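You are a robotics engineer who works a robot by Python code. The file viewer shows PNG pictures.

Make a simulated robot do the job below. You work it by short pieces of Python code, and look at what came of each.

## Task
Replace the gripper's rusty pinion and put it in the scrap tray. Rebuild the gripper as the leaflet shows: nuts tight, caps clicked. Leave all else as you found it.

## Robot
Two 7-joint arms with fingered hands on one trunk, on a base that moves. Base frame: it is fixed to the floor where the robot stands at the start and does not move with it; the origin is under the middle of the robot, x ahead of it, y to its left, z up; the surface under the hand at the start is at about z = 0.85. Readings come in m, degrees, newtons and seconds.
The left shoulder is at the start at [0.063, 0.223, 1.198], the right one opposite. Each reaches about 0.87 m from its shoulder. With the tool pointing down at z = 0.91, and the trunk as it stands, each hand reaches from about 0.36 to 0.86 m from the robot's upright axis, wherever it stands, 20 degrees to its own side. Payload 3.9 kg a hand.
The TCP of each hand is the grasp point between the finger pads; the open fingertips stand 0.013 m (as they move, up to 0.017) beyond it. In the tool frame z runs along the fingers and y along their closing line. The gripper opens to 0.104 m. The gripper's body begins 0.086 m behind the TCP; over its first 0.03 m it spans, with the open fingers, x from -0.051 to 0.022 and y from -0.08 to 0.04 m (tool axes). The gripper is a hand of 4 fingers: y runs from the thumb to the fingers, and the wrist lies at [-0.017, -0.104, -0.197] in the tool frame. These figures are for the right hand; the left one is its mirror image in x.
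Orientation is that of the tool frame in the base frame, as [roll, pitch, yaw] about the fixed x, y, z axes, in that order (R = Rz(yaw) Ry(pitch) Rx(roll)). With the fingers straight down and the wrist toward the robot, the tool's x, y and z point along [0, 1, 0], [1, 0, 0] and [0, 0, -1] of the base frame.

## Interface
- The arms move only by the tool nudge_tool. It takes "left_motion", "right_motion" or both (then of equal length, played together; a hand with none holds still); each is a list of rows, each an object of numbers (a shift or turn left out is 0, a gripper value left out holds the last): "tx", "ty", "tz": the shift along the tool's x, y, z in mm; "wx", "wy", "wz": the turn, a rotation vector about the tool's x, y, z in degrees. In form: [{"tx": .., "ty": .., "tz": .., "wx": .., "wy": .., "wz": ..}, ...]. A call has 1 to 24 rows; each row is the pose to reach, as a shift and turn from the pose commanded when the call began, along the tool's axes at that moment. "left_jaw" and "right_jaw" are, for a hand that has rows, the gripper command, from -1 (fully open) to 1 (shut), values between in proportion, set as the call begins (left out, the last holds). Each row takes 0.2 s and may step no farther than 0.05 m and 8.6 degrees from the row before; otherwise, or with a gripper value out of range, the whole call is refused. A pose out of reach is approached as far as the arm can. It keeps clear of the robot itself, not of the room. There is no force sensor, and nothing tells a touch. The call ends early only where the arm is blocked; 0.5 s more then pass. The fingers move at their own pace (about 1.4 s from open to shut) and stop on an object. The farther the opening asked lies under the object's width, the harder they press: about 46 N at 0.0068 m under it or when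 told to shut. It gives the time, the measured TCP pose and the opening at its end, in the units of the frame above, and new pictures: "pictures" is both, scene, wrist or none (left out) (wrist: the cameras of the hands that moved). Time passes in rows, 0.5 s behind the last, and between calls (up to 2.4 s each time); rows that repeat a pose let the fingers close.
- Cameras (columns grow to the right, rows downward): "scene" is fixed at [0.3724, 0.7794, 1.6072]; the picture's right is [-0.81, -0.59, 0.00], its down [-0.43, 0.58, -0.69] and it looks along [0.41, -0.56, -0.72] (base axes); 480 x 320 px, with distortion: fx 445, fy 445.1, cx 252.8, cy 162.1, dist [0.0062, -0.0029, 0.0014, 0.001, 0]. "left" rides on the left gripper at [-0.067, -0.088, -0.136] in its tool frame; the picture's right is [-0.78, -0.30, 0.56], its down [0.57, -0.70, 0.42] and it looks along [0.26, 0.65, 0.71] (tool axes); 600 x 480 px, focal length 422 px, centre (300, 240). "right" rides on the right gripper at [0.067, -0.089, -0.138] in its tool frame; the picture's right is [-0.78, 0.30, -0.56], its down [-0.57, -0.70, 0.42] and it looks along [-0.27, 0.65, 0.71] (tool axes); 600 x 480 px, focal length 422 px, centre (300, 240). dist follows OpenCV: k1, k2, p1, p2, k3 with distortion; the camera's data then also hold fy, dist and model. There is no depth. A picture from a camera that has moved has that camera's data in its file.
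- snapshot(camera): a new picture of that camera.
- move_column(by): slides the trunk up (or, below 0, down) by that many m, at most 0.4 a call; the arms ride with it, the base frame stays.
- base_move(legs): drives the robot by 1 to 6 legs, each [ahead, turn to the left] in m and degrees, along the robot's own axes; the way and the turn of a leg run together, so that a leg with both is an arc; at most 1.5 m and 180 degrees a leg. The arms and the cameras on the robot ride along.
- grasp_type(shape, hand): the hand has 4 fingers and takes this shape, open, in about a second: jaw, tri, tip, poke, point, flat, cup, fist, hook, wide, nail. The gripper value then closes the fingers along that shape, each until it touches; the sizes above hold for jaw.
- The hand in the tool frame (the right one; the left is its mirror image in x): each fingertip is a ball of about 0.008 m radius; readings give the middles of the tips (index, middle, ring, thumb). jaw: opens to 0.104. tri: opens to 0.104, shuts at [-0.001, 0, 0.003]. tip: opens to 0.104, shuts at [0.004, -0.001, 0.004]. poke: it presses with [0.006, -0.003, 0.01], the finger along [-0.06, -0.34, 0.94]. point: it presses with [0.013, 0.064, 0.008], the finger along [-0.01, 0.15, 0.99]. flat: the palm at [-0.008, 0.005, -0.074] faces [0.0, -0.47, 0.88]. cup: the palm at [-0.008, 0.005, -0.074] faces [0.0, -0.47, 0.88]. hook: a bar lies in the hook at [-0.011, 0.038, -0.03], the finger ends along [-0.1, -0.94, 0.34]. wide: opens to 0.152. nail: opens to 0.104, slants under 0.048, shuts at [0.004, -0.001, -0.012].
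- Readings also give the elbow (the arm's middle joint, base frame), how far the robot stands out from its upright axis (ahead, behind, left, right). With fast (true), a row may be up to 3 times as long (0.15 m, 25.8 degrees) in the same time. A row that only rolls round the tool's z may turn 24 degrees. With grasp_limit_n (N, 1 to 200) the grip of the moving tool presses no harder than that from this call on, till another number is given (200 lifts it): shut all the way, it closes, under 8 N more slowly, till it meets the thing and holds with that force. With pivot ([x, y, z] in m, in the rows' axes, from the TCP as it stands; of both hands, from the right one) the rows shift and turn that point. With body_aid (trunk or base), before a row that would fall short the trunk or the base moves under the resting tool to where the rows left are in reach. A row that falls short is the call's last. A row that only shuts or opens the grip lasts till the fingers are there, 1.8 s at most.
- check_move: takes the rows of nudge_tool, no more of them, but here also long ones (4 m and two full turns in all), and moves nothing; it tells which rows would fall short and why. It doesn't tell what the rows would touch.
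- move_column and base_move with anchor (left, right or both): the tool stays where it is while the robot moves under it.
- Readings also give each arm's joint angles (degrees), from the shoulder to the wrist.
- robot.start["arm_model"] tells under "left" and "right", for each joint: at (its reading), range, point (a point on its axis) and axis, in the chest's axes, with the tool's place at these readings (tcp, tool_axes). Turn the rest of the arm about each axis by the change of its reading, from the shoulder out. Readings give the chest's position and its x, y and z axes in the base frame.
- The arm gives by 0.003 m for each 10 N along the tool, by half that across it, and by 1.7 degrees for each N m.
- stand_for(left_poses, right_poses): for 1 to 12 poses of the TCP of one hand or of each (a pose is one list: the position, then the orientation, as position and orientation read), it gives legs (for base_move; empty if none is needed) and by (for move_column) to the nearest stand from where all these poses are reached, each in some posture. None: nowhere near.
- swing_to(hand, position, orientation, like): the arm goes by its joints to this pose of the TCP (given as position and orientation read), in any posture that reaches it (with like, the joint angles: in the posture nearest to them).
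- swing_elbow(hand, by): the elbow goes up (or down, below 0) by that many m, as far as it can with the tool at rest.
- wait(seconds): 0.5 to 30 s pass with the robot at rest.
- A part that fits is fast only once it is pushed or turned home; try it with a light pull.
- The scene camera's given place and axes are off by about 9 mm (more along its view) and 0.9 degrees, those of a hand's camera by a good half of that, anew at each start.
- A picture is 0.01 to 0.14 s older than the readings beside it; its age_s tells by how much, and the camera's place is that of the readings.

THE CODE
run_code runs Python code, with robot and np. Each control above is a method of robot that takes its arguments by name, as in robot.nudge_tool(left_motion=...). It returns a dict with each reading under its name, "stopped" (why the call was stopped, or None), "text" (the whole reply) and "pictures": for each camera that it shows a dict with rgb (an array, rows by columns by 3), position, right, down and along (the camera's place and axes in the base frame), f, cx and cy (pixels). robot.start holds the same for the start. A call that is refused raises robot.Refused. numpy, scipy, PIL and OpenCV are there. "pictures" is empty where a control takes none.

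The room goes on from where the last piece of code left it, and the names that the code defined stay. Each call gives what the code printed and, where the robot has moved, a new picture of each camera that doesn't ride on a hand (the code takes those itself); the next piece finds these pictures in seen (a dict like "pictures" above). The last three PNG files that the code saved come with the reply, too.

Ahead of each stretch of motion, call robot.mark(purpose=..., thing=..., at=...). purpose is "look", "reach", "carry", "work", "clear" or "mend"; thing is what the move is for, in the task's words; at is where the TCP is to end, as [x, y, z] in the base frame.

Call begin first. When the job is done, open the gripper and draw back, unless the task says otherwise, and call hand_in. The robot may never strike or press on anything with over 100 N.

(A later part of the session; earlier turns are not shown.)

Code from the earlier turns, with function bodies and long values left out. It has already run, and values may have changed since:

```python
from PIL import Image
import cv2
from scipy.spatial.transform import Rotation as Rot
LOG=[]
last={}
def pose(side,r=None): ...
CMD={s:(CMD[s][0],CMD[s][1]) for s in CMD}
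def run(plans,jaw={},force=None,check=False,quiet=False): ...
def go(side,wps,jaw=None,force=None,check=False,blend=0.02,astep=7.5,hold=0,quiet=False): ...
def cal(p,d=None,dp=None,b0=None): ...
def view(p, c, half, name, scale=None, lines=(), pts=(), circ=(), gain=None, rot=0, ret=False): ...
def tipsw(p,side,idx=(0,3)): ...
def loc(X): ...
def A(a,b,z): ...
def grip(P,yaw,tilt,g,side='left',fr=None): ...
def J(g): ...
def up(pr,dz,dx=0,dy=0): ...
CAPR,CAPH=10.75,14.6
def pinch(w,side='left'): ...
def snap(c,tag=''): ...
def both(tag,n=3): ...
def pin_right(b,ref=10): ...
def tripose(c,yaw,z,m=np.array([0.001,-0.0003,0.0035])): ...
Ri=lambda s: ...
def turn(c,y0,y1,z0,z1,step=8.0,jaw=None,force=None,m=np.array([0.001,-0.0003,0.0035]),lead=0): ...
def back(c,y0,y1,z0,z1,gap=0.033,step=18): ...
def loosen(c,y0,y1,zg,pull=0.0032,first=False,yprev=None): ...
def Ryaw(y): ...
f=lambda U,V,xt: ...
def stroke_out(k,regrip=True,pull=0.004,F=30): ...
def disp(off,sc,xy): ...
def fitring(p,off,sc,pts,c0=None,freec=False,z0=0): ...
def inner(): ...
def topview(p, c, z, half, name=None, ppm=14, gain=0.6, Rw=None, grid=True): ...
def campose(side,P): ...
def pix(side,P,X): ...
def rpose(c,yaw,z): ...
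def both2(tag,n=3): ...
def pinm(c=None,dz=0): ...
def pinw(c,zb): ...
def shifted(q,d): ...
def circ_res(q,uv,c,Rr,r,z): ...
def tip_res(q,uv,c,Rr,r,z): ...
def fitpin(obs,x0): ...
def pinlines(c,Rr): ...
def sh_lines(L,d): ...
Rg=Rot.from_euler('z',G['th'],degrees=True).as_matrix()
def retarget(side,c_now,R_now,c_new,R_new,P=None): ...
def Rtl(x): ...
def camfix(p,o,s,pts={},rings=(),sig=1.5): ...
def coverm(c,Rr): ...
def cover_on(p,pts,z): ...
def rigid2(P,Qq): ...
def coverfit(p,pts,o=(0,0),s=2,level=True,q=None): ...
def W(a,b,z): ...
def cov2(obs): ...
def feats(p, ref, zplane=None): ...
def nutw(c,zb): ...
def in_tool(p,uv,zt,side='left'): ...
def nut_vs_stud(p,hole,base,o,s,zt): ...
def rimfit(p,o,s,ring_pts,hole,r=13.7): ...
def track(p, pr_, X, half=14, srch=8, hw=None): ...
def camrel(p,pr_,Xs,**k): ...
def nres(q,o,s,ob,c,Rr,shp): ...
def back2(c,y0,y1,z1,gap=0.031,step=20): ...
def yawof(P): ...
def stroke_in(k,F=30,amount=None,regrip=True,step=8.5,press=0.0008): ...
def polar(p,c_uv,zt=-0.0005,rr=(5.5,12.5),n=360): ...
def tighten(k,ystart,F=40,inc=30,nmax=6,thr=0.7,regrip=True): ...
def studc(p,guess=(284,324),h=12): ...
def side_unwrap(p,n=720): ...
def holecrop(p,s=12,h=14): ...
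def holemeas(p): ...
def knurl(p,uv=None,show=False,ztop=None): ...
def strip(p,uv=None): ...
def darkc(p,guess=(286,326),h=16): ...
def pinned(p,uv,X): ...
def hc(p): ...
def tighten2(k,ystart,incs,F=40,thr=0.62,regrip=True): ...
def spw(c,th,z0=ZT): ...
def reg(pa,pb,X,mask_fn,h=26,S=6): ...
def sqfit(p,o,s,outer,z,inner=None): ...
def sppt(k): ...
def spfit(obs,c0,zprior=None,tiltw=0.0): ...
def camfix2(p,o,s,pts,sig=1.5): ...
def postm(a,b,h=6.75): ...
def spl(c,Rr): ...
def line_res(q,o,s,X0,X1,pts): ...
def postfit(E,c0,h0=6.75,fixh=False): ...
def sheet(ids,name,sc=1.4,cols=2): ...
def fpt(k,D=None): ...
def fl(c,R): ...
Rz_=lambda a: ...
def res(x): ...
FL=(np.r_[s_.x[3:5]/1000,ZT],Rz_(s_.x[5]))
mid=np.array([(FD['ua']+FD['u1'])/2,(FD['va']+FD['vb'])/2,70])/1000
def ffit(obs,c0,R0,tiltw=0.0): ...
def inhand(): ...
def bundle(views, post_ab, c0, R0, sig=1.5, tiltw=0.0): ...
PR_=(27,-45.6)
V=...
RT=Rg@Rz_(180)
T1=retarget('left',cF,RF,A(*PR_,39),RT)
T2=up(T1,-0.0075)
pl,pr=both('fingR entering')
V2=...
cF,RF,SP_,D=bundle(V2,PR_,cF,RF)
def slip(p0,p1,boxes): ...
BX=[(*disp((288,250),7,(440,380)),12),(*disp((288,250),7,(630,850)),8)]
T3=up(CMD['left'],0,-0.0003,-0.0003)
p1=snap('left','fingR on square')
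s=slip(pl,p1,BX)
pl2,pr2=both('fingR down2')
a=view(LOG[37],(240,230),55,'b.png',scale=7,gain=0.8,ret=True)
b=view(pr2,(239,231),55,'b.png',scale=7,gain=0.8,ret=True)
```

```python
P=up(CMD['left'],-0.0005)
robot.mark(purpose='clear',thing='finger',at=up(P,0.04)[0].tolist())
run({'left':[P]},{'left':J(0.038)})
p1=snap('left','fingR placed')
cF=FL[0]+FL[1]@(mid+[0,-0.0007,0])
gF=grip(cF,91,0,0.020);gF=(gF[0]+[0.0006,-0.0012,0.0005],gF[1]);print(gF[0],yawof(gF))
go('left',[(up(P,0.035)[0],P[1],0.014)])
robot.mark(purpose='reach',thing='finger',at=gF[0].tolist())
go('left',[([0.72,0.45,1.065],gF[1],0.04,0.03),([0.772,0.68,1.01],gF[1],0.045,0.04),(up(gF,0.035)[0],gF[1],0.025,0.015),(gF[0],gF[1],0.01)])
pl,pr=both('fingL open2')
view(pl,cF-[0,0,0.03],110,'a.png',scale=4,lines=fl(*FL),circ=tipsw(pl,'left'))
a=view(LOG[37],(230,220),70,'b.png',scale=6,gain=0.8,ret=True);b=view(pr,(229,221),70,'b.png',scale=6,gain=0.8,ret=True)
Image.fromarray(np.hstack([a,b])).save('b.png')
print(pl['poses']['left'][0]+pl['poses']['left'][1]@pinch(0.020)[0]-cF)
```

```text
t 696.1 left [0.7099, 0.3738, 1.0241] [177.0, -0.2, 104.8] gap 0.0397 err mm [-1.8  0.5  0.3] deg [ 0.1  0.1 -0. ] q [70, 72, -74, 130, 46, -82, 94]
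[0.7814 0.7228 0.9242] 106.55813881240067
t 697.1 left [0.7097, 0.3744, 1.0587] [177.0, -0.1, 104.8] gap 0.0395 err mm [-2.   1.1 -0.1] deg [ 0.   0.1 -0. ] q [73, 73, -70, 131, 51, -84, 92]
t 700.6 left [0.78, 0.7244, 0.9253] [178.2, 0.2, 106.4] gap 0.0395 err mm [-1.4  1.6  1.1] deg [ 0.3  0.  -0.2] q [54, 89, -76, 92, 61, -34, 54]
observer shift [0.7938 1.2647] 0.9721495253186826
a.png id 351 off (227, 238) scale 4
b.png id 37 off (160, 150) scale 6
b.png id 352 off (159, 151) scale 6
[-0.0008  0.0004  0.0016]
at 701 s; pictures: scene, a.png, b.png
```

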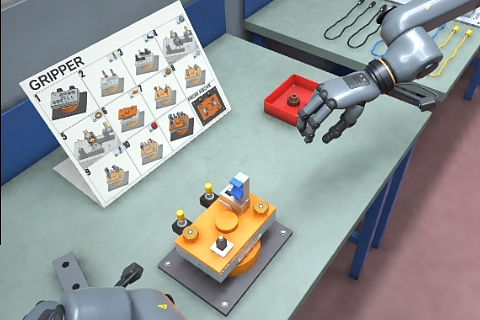

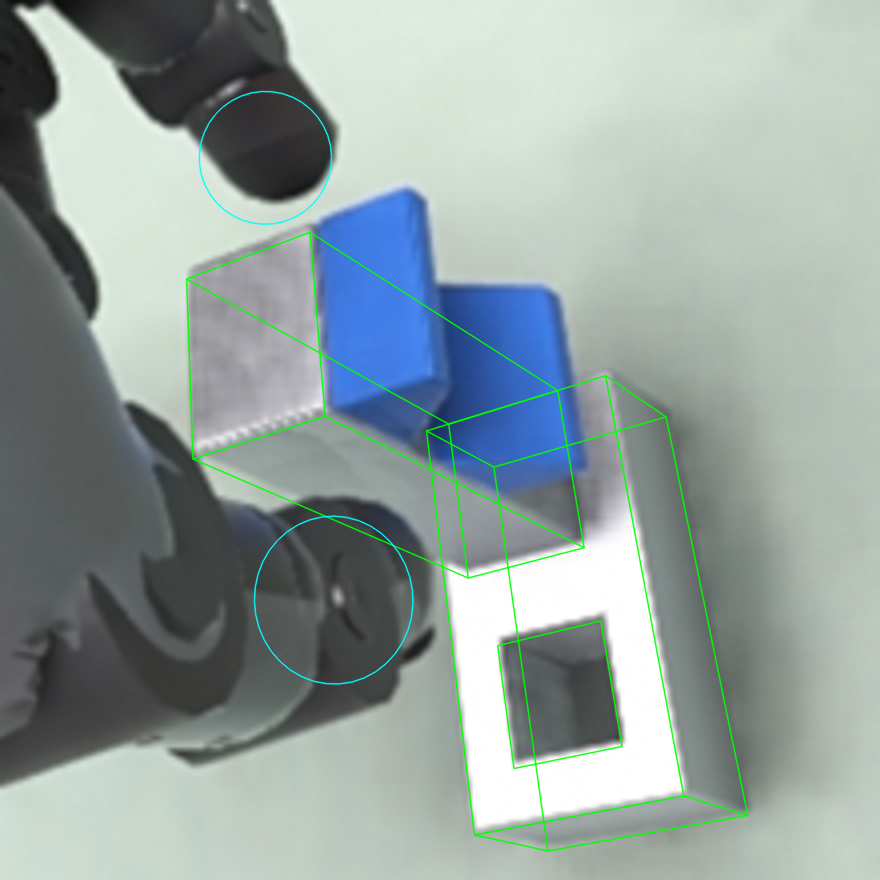

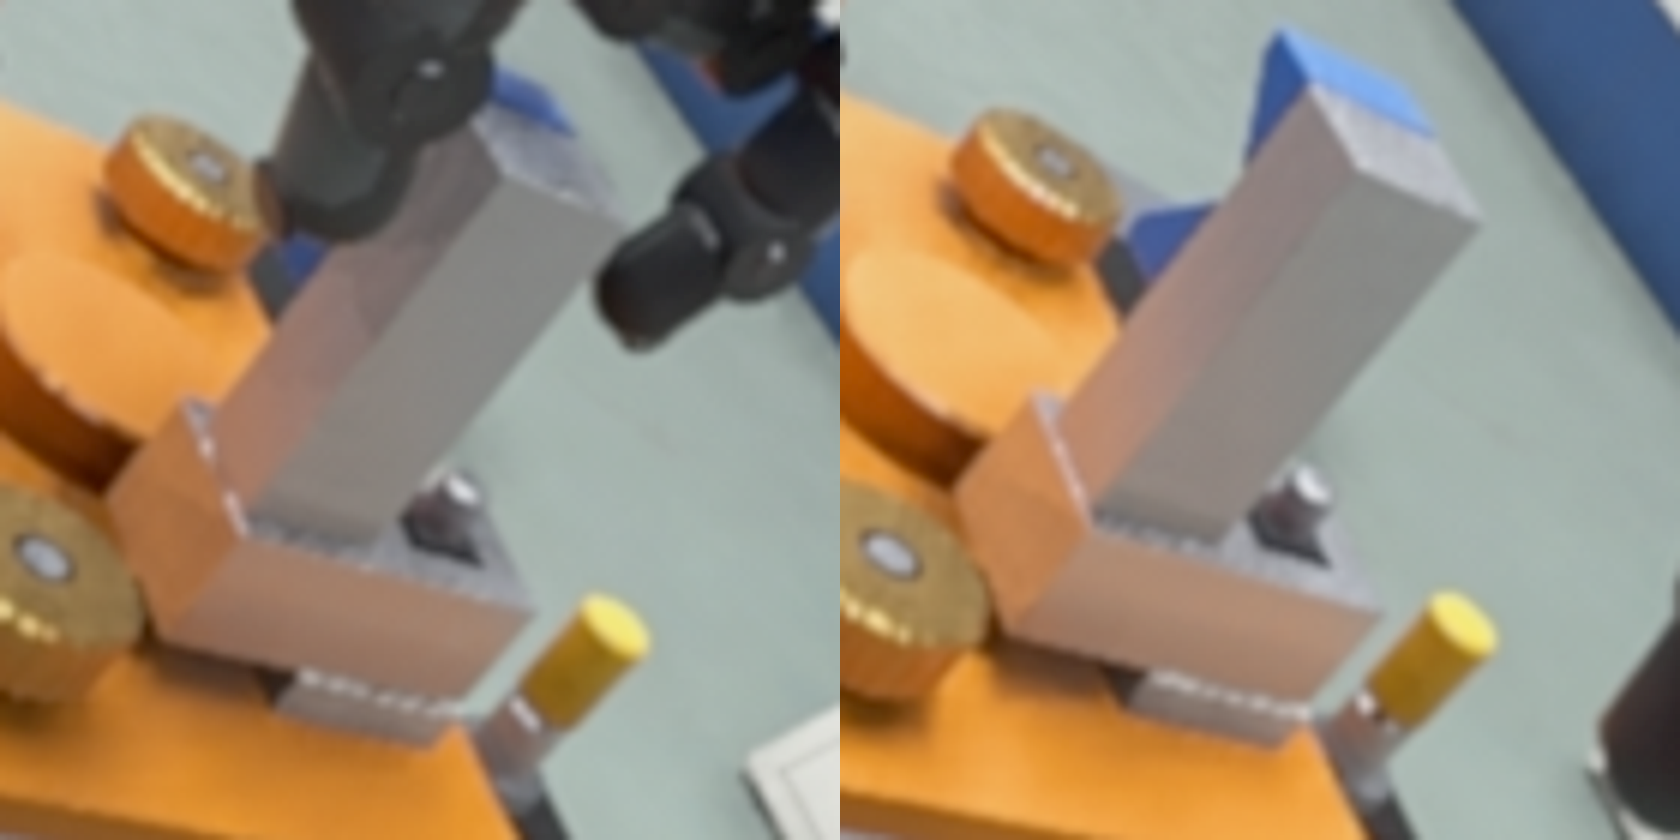

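```python
gF=up(gF,-0.0005,0.0008,0)
run({'left':[gF]*2},{'left':1},20);print(last['left_fingertips'])
p2=snap('left','fingL closed2')
robot.mark(purpose='carry',thing='finger',at=up(gF,0.03)[0].tolist())
go('left',[(up(gF,0.008)[0],gF[1],0.004),(up(gF,0.03)[0],gF[1],0.009)],blend=0.002)
pl,pr=both('fingL lifted2')
view(pl,(340,360),100,'a.png',scale=5,gain=1.3)
```

```text
t 702.3 left [0.7802, 0.7245, 0.9236] [178.2, 0.2, 106.4] gap 0.0174 err mm [-2.   1.7 -0.1] deg [ 0.3  0.  -0.2] q [54, 88, -76, 92, 61, -34, 54]
[[-0.0089, 0.0131, 0.0043], [0.0103, -0.004, -0.0497], [0.0297, -0.007, -0.0579], [0.0034, -0.0169, 0.0028]]
t 703.9 left [0.7809, 0.7253, 0.9535] [178.1, 0.2, 106.4] gap 0.016 err mm [-1.3  2.5 -0.2] deg [ 0.3 -0.  -0.2] q [56, 91, -75, 94, 65, -37, 51]
observer shift [0.742  1.2413] 0.972340016045274
a.png id 354 off (240, 260) scale 5
at 704 s; pictures: scene, a.png
```

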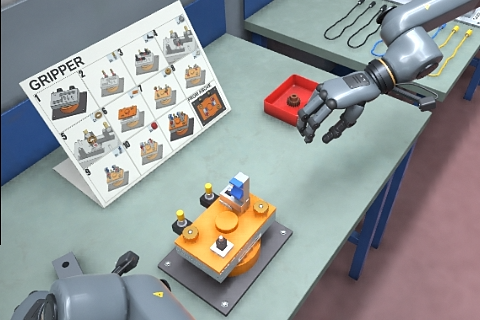

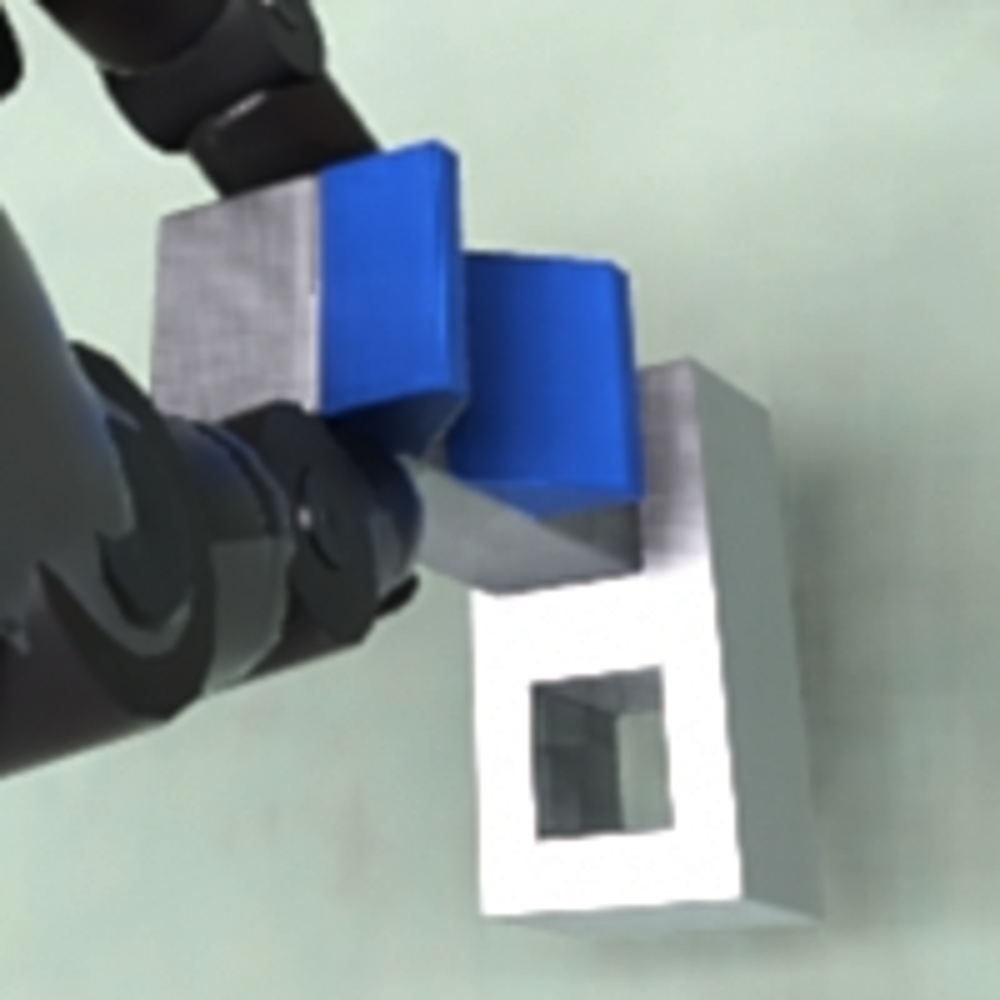

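```python
obs=[(cal(pl),(240,260),5,{'f1':(742,896),'f2':(481,916),'f4':(692,356),'g1':(824,916),'g4':(768,408),'h1':(675,827),'h2':(536,841),'h3':(531,683),'h4':(662,664),'k3':(615,716),'t1':(322,412),'t3':(160,217),'t4':(318,172),'s1':(642,571),'s2':(493,596)})]
cF,RF=ffit(obs,FL[0]+[0,0,0.03],FL[1])
x,Rr=pose('left');INH=(Rr.T@(cF-x),Rr.T@RF);print(INH[0]*1e3)
PL_=(-26.4,47.1)
Pt=retarget('left',cF,RF,A(*PL_,42.5),Rg,P=pose('left'))
print(Pt[0],Rot.from_matrix(Pt[1]).as_euler('xyz',degrees=True))
H=(Pt[0]+[0.0008,-0.001,0],Rz_(-2)@Pt[1])
wps=[([0.776,0.70,1.02],gF[1],0.022,0.03),([0.745,0.60,1.075],H[1],0.03,0.05),(H[0]+[0,0.015,0.014],H[1],0.03,0.015),(H[0],H[1],0.009)]
r=go('left',wps,check=True)
assert 'every row is in reach' in r['text'] and abs(yawof(H)-108)<8
robot.mark(purpose='carry',thing='finger',at=H[0].tolist())
go('left',wps)
pl,pr=both('fingL hover')
cF,RF=inhand()
view(pl,(375,400),80,'a.png',scale=7,gain=0.9)
view(pr,A(-20,47,35),55,'b.png',scale=10,gain=0.8)
```

```text
finger hole [0.7552 0.7223 0.8825] [ 40.9 305.6 -58.2] yaw -3.3 lean [-0.74 -0.43] rms 0.37
[  4.6382 -27.8419  70.1292]
[0.7115 0.4696 1.0539] [178.9294   0.4061 109.7025]
[14] every row is in reach
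left fingertips at the last pose, as now bent (base frame): [[0.726, 0.466, 1.05], [0.704, 0.479, 1.111], [0.696, 0.497, 1.119], [0.694, 0.466, 1.052]]
t 707.2 left [0.7119, 0.4701, 1.0563] [178.7, 0.4, 107.4] gap 0.016 err mm [-0.4  1.5  2.4] deg [ 0.1 -0.2 -0.3] q [67, 89, -68, 131, 55, -73, 84]
observer shift [0.5486 0.9738] 0.9787850414735896
a.png id 356 off (295, 320) scale 7
b.png id 357 off (106, 96) scale 10
at 707 s; pictures: scene, a.png, b.png
```

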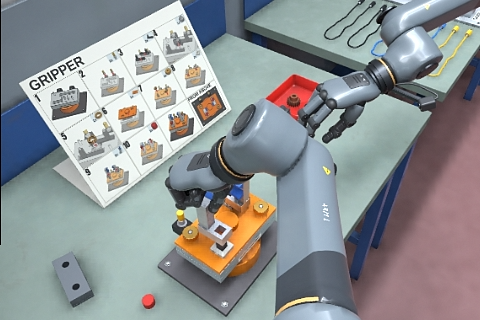

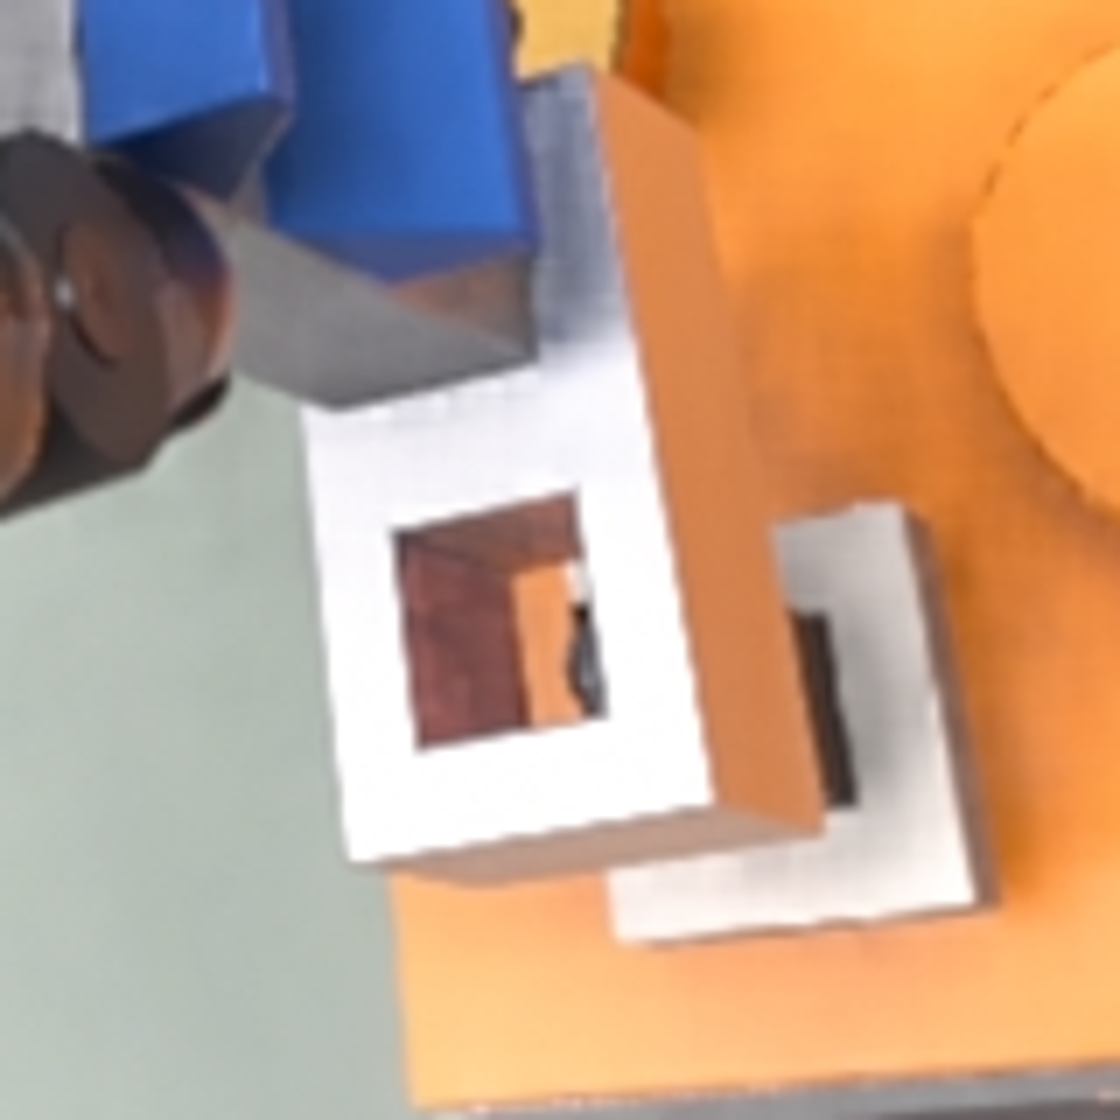

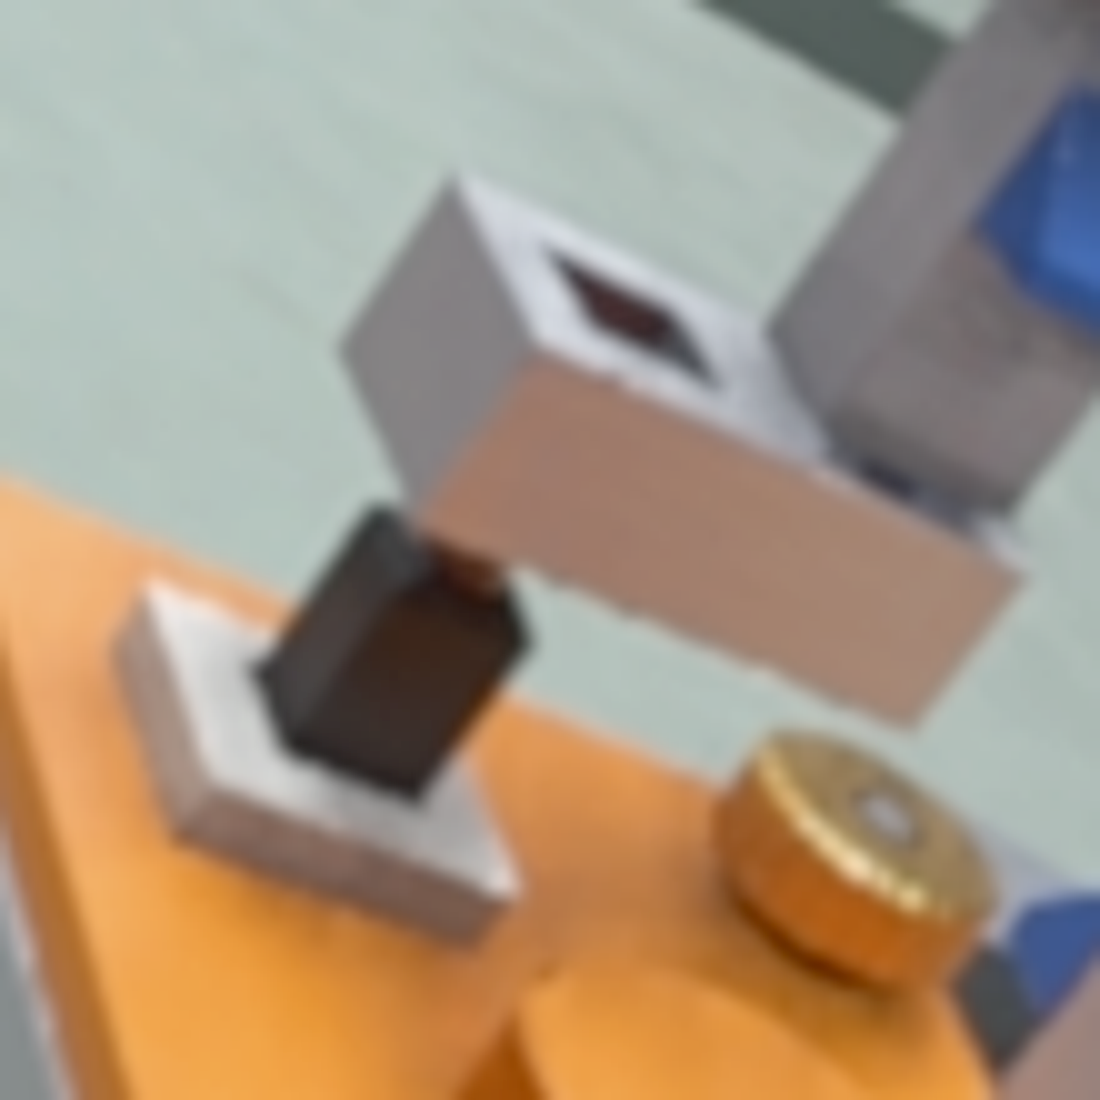

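```python
V=[(pl,(295,320),7,{'o4':(901,501),'o3':(978,902),'o2':(617,941),'b4':(930,524),'b3':(1000,907),'i4':(830,612),'i3':(859,806)},{},
    {'f1':(714,803),'f2':(349,863),'f4':(591,64),'g1':(826,834),'g2':(482,889),'g4':(698,132),'h1':(608,717),'h2':(417,749),'h3':(391,530),'h4':(578,489),'k3':(513,573),'s1':(537,360),'s2':(335,410),'t1':(84,147)}),
   (pr,(106,96),10,{'o2':(150,577),'b2':(108,645),'o3':(215,778),'b3':(175,838),'o4':(520,892),'b4':(470,950),'i2':(248,668),'i3':(283,742),'i4':(418,805)},{(-1,1):[(270,655),(365,520)],(1,-1):[(430,785),(528,652)]},
    {'f2':(458,170),'g2':(337,352),'f1':(538,345),'g1':(418,528),'f4':(1030,572),'g4':(915,730),'h2':(540,240),'h4':(728,395),'h3':(675,318),'h1':(590,325),'s2':(765,330),'s4':(1012,520)})]
cF,RF,SP_,D=bundle(V,PL_,cF,RF)
view(pl,(375,400),80,'a.png',scale=7,gain=0.9,lines=sh_lines(fl(cF,RF)+postm(*PL_)+spl(*SP_),D[0]))
view(pr,A(-20,47,35),55,'b.png',scale=10,gain=0.8,lines=sh_lines(fl(cF,RF)+postm(*PL_)+spl(*SP_),D[1]))
```

```text
finger hole [-26.   46.6  37.2] off [ 0.4 -0.5] yaw 1.57 lean [-0.57  0.87] spacer [-0.12  0.11  0.18] cams [[0.3, -0.1, -2.2], [-0.8, -0.7, -0.9]] rms 0.45
a.png id 356 off (295, 320) scale 7
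b.png id 357 off (106, 96) scale 10
at 707 s; pictures: a.png, b.png
```

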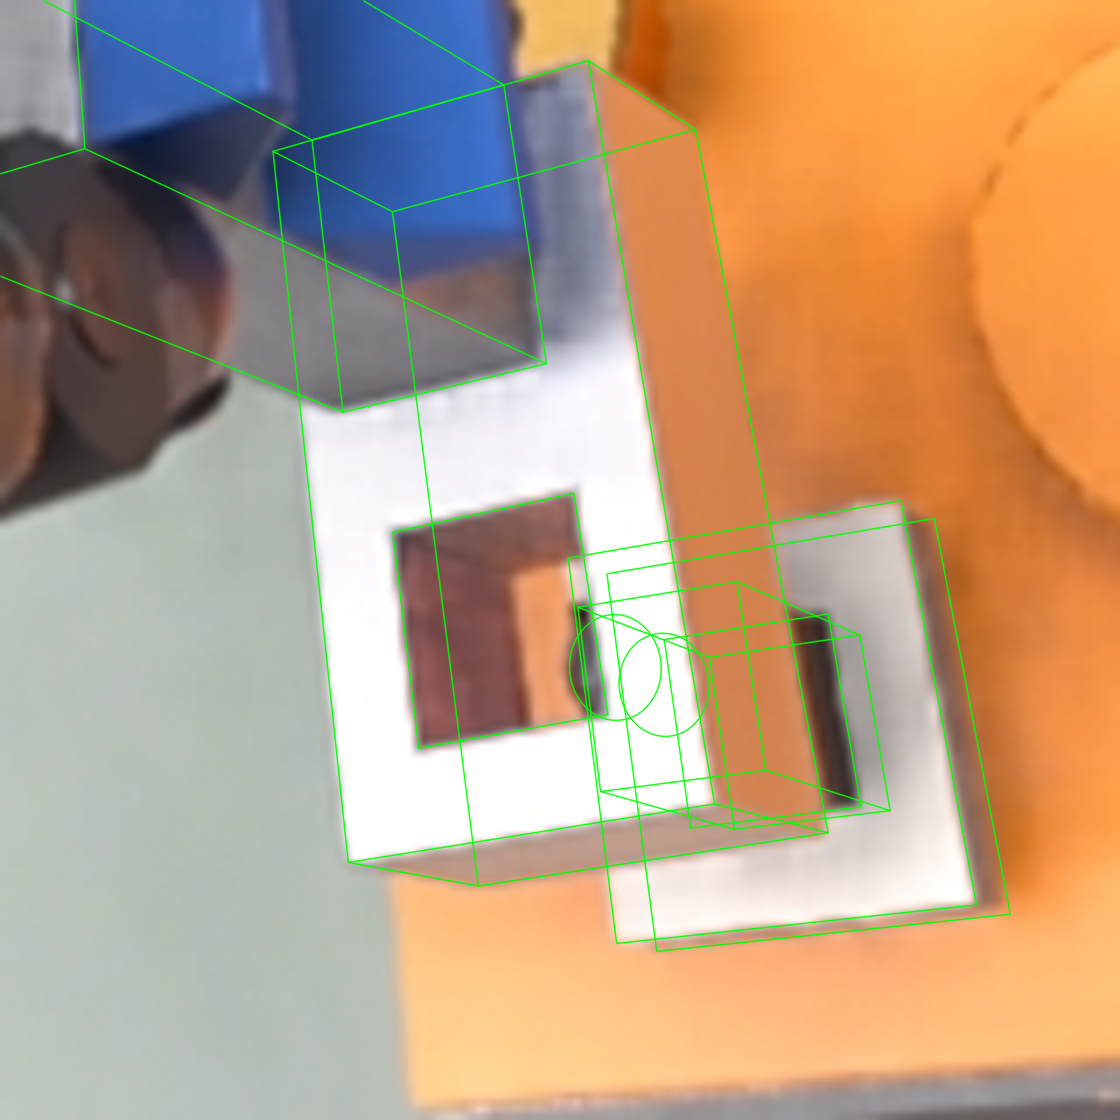

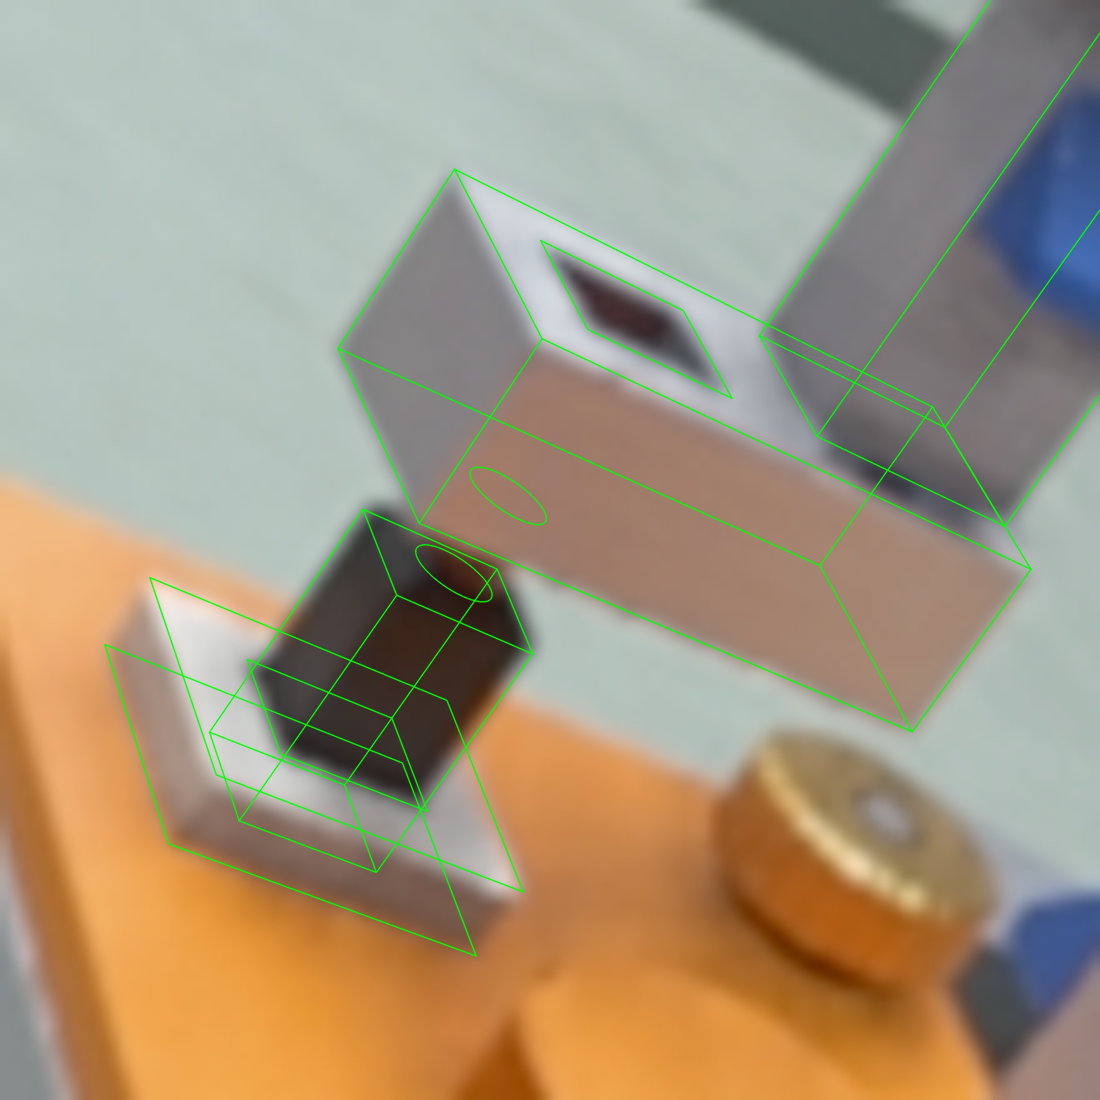

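```python
T1=retarget('left',cF,RF,A(*PL_,36),Rg);T2=up(T1,-0.0048)
robot.mark(purpose='carry',thing='finger',at=up(T1,-0.028)[0].tolist())
go('left',[(T1[0],T1[1],0.003),(T2[0],T2[1],0.003)],blend=0.001,astep=3)
p0=pl
pl,pr=both('fingL entering')
BX=[(*disp((295,320),7,(400,540)),9),(*disp((295,320),7,(530,340)),8),(*disp((295,320),7,(700,790)),8)]
print(slip(p0,pl,BX))
view(pl,(375,400),80,'a.png',scale=7,gain=0.9)
view(pr,(161,151),55,'b.png',scale=10,gain=0.8)
```

```text
t 708.1 left [0.7126, 0.4674, 1.0479] [179.3, -0.5, 106.3] gap 0.016 err mm [-0.1  0.2  0.2] deg [-0.1  0.1  0.2] q [67, 88, -68, 131, 55, -73, 83]
observer shift [0.7564 1.3162] 0.9754617717078055
[(0, 0, 0.95), (0, 0, 0.97), (0, 0, 0.91)]
a.png id 358 off (295, 320) scale 7
b.png id 359 off (106, 96) scale 10
at 708 s; pictures: scene, a.png, b.png
```

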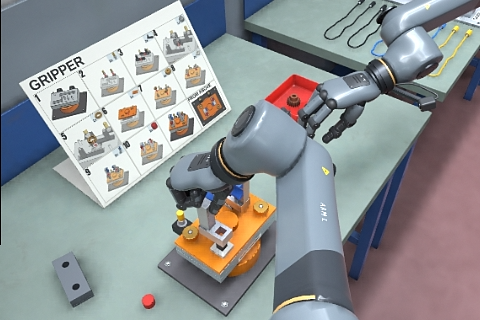

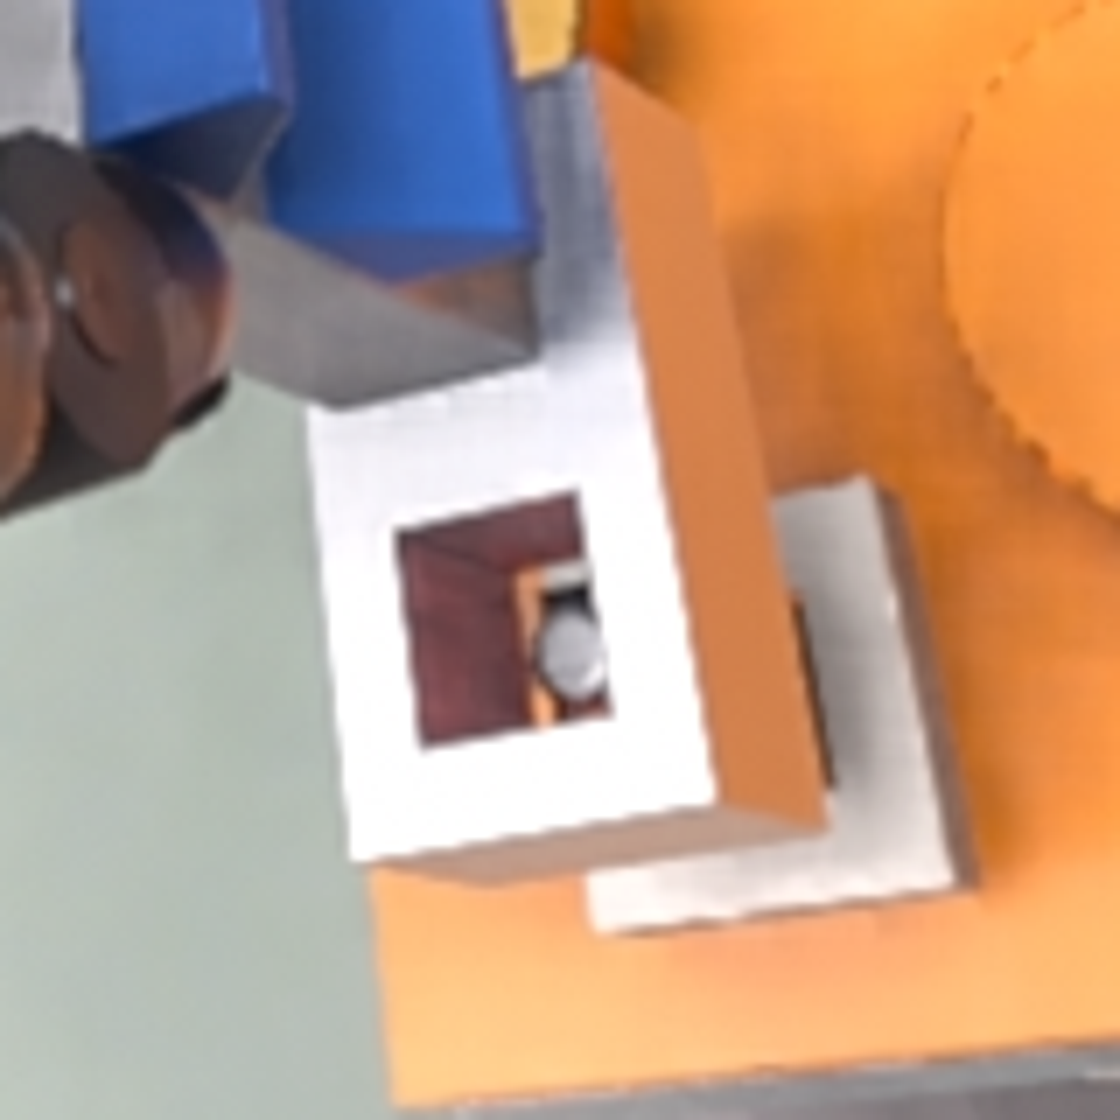

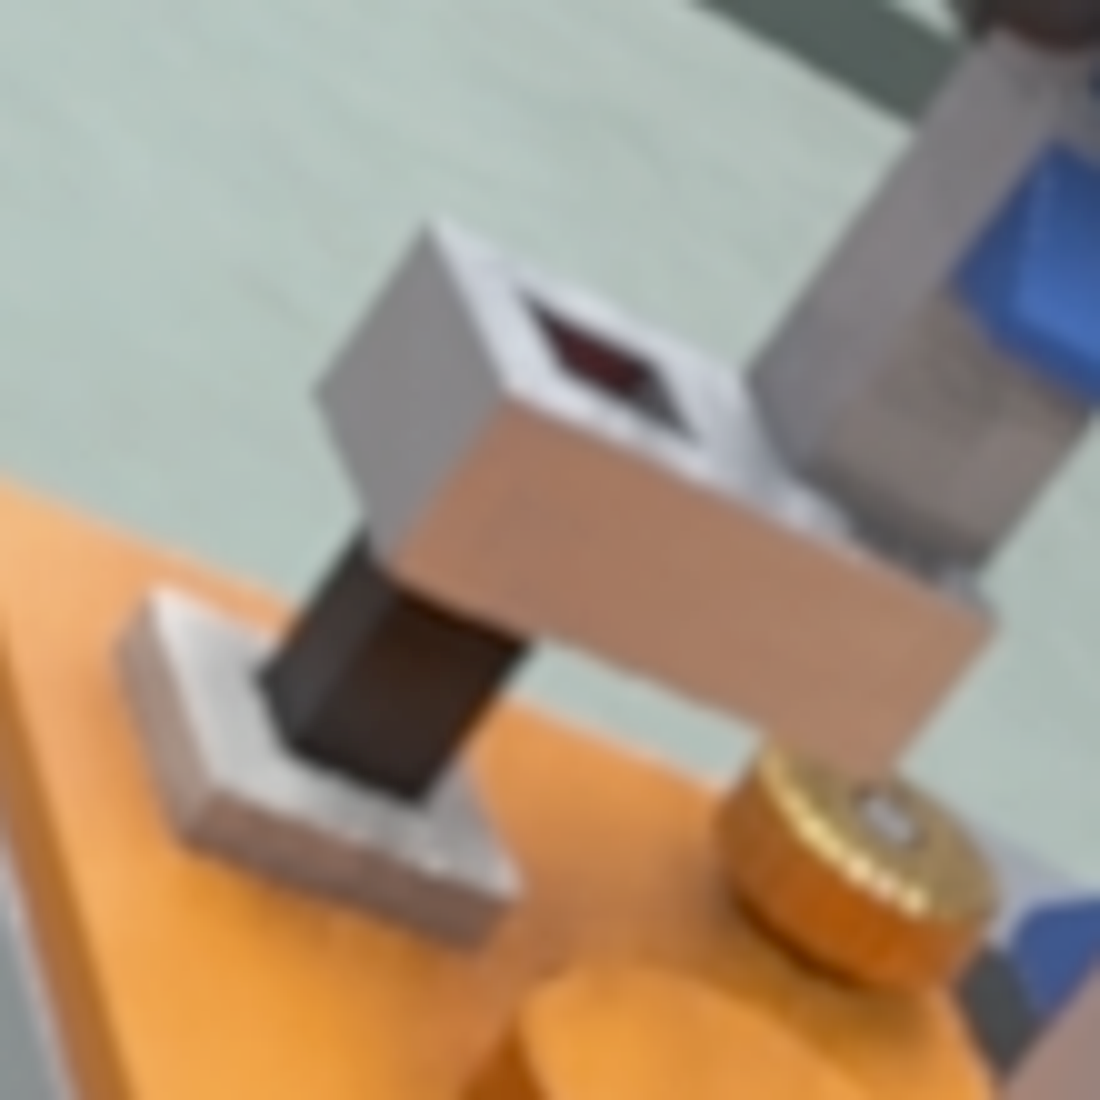

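```python
V2=[(pl,(295,320),7,{'o4':(868,475),'o3':(954,881),'o2':(593,934),'b4':(900,498),'b3':(977,888),'i4':(803,595),'i3':(836,786)},{},{k:(x+1.5,y-0.5) for k,(x,y) in V[0][5].items()}),
   (pr,(106,96),10,{k:(x+2,y+3) for k,(x,y) in V[1][3].items()},{(-1,1):[(272,658),(355,540)],(1,-1):[(432,788),(528,655)]},
    {'f2':(432,217),'g2':(314,395),'f1':(508,395),'g1':(388,575),'f4':(1002,628),'g4':(888,783),'h2':(513,285),'h4':(703,447),'h3':(650,367),'h1':(562,372),'s2':(743,380),'s4':(985,575)})]
cF,RF,SP_,D=bundle(V2,PL_,A(*PL_,31),Rg)
d=A(*PL_,loc(cF)[2])-cF;hb=loc(cF)[2]
assert np.linalg.norm(d)<0.0012
T3=up(CMD['left'],0,d[0],d[1])
go('left',[(up(T3,-0.0007)[0],T3[1],0.002),(up(T3,-(hb-22)/1000)[0],T3[1],0.002)],blend=0.0005)
p1=snap('left','fingL on square');s=slip(pl,p1,BX);print(s)
if all(abs(a)<=2 and abs(b)<=2 and v>0.4 for a,b,v in s):
    go('left',[(up(T3,-(hb-7.6)/1000)[0],T3[1],0.0035)])
pl2,pr2=both('fingL down2');print(slip(pl,pl2,BX))
view(pl2,(375,400),80,'a.png',scale=6,gain=0.9)
a=view(LOG[29],(162,160),55,'b.png',scale=7,gain=0.8,ret=True);b=view(pr2,(161,161),55,'b.png',scale=7,gain=0.8,ret=True)
Image.fromarray(np.hstack([a,b])).save('b.png')
```

```text
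finger hole [-26.4  45.7  32.5] off [ 0.  -1.4] yaw 0.49 lean [-0.08  0.2 ] spacer [-0.07  0.04  0.51] cams [[-0.6, 0.8, -2.4], [-0.6, -0.5, -1.0]] rms 0.47
Traceback (most recent call last):
  File "code206", line 7, in <module>
    assert np.linalg.norm(d)<0.0012
           ^^^^^^^^^^^^^^^^^^^^^^^^
AssertionError
at 708 s; pictures: none, as the robot has not moved
```

```python
T3=up(CMD['left'],0,0,0.0012)
go('left',[(up(T3,-0.0007)[0],T3[1],0.002),(up(T3,-(hb-22)/1000)[0],T3[1],0.002)],blend=0.0005)
p1=snap('left','fingL on square');s=slip(pl,p1,BX);print(s)
if all(abs(a)<=2 and abs(b)<=2 and v>0.4 for a,b,v in s):
    go('left',[(up(T3,-(hb-7.6)/1000)[0],T3[1],0.0035)])
pl2,pr2=both('fingL down2');print(slip(pl,pl2,BX))
view(pl2,(375,400),80,'a.png',scale=6,gain=0.9)
a=view(LOG[29],(162,160),55,'b.png',scale=7,gain=0.8,ret=True);b=view(pr2,(161,161),55,'b.png',scale=7,gain=0.8,ret=True)
Image.fromarray(np.hstack([a,b])).save('b.png')
```

```text
t 709.9 left [0.7121, 0.4695, 1.0375] [179.3, -0.5, 106.3] gap 0.0155 err mm [-0.6  1.1  0.3] deg [-0.1  0.1  0.2] q [66, 87, -69, 131, 53, -72, 84]
[(0, 0, 0.98), (0, 0, 0.95), (-1, 0, 0.92)]
t 711.6 left [0.7129, 0.4691, 1.0247] [179.2, -0.5, 106.5] gap 0.0155 err mm [0.2 0.7 1.9] deg [-0.1 -0.   0.4] q [64, 87, -70, 130, 51, -71, 85]
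[(0, 1, 0.74), (0, 1, 0.9), (-1, 1, 0.96)]
a.png id 361 off (295, 320) scale 6
b.png id 29 off (107, 105) scale 7
b.png id 362 off (106, 106) scale 7
at 712 s; pictures: scene, a.png, b.png
```

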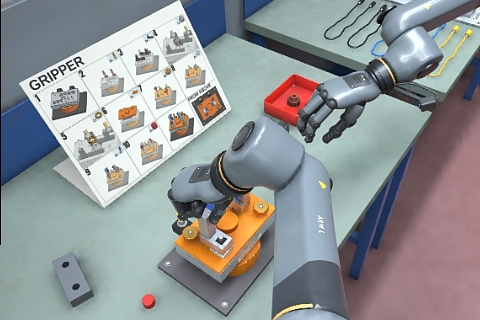

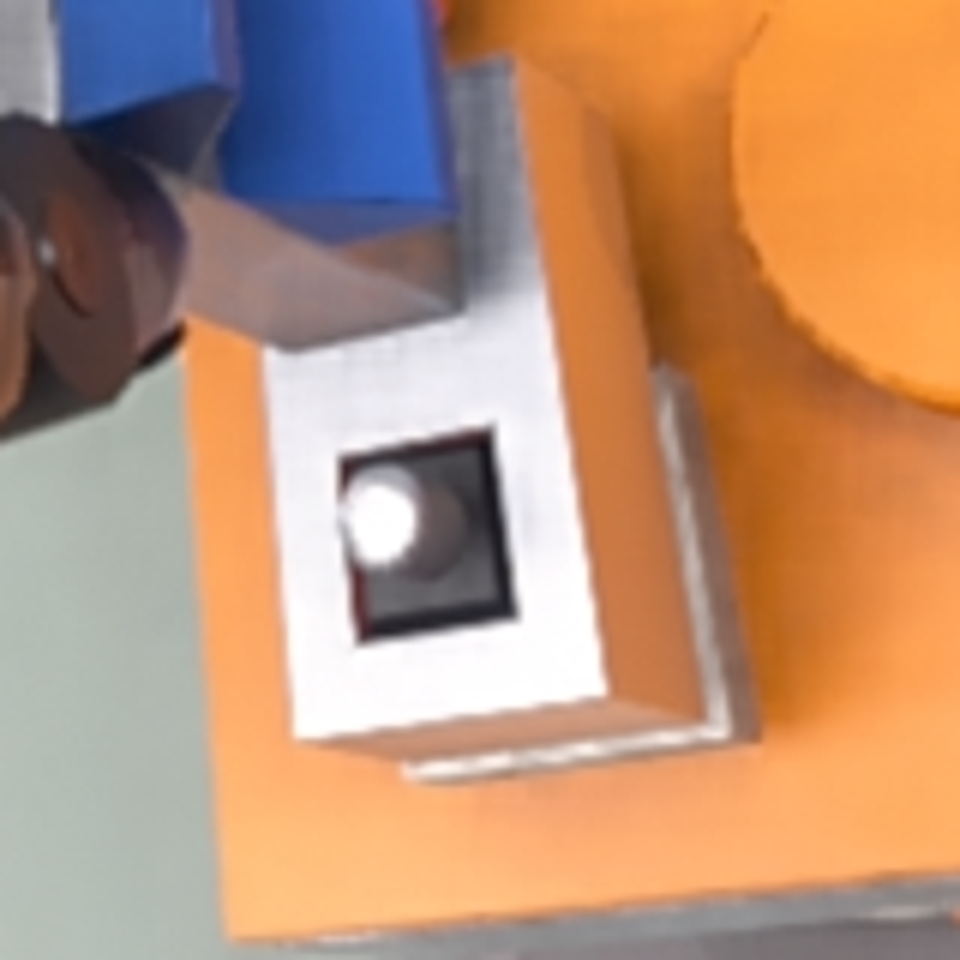

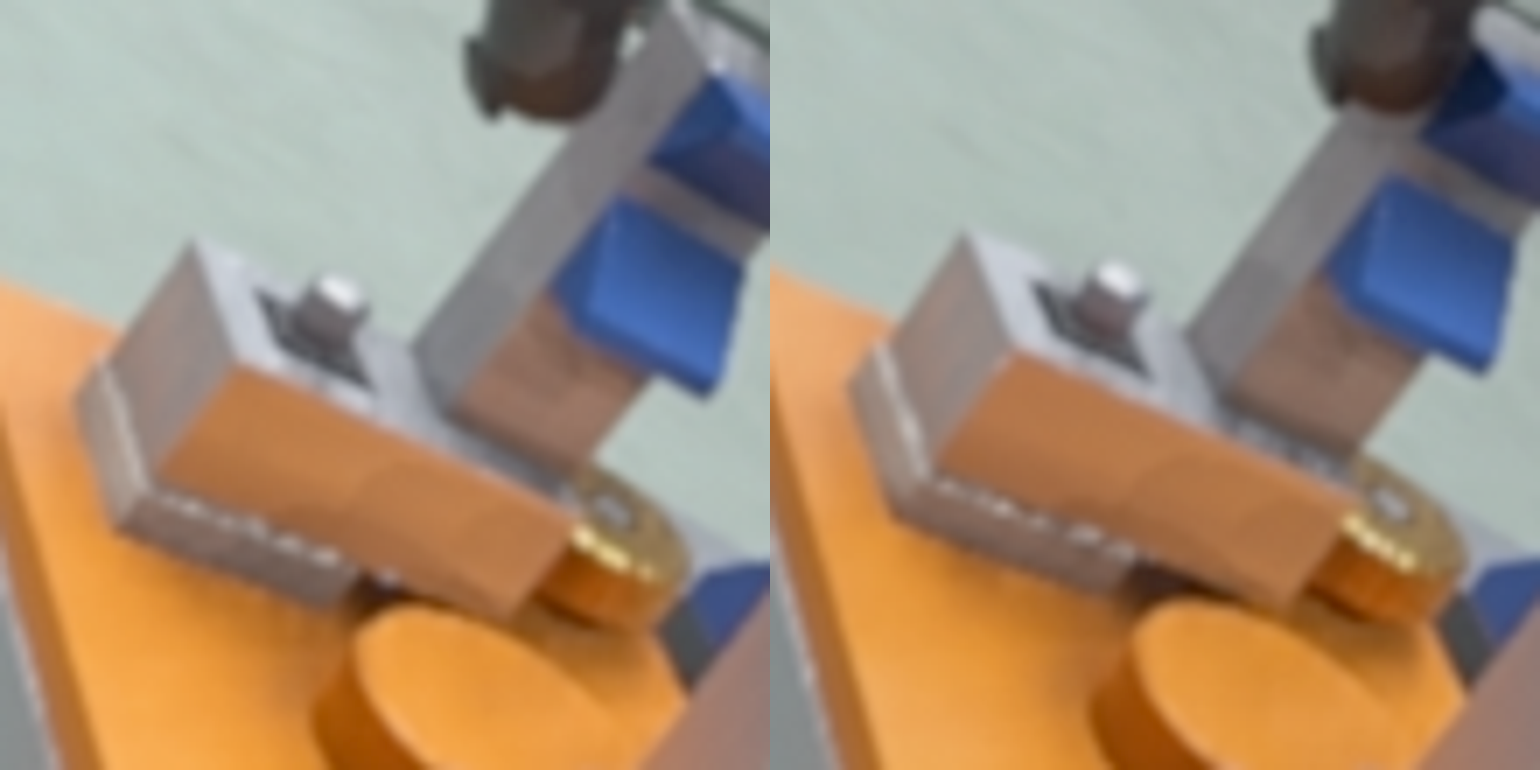

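```python
sheet([11,12,15,16],'a.png');sheet([21,22,23,24],'b.png');sheet([17,19,25,26],'c.png')
print(CAPR,CAPH)
```

```text
10.75 14.6
at 712 s; pictures: a.png, b.png, c.png
```

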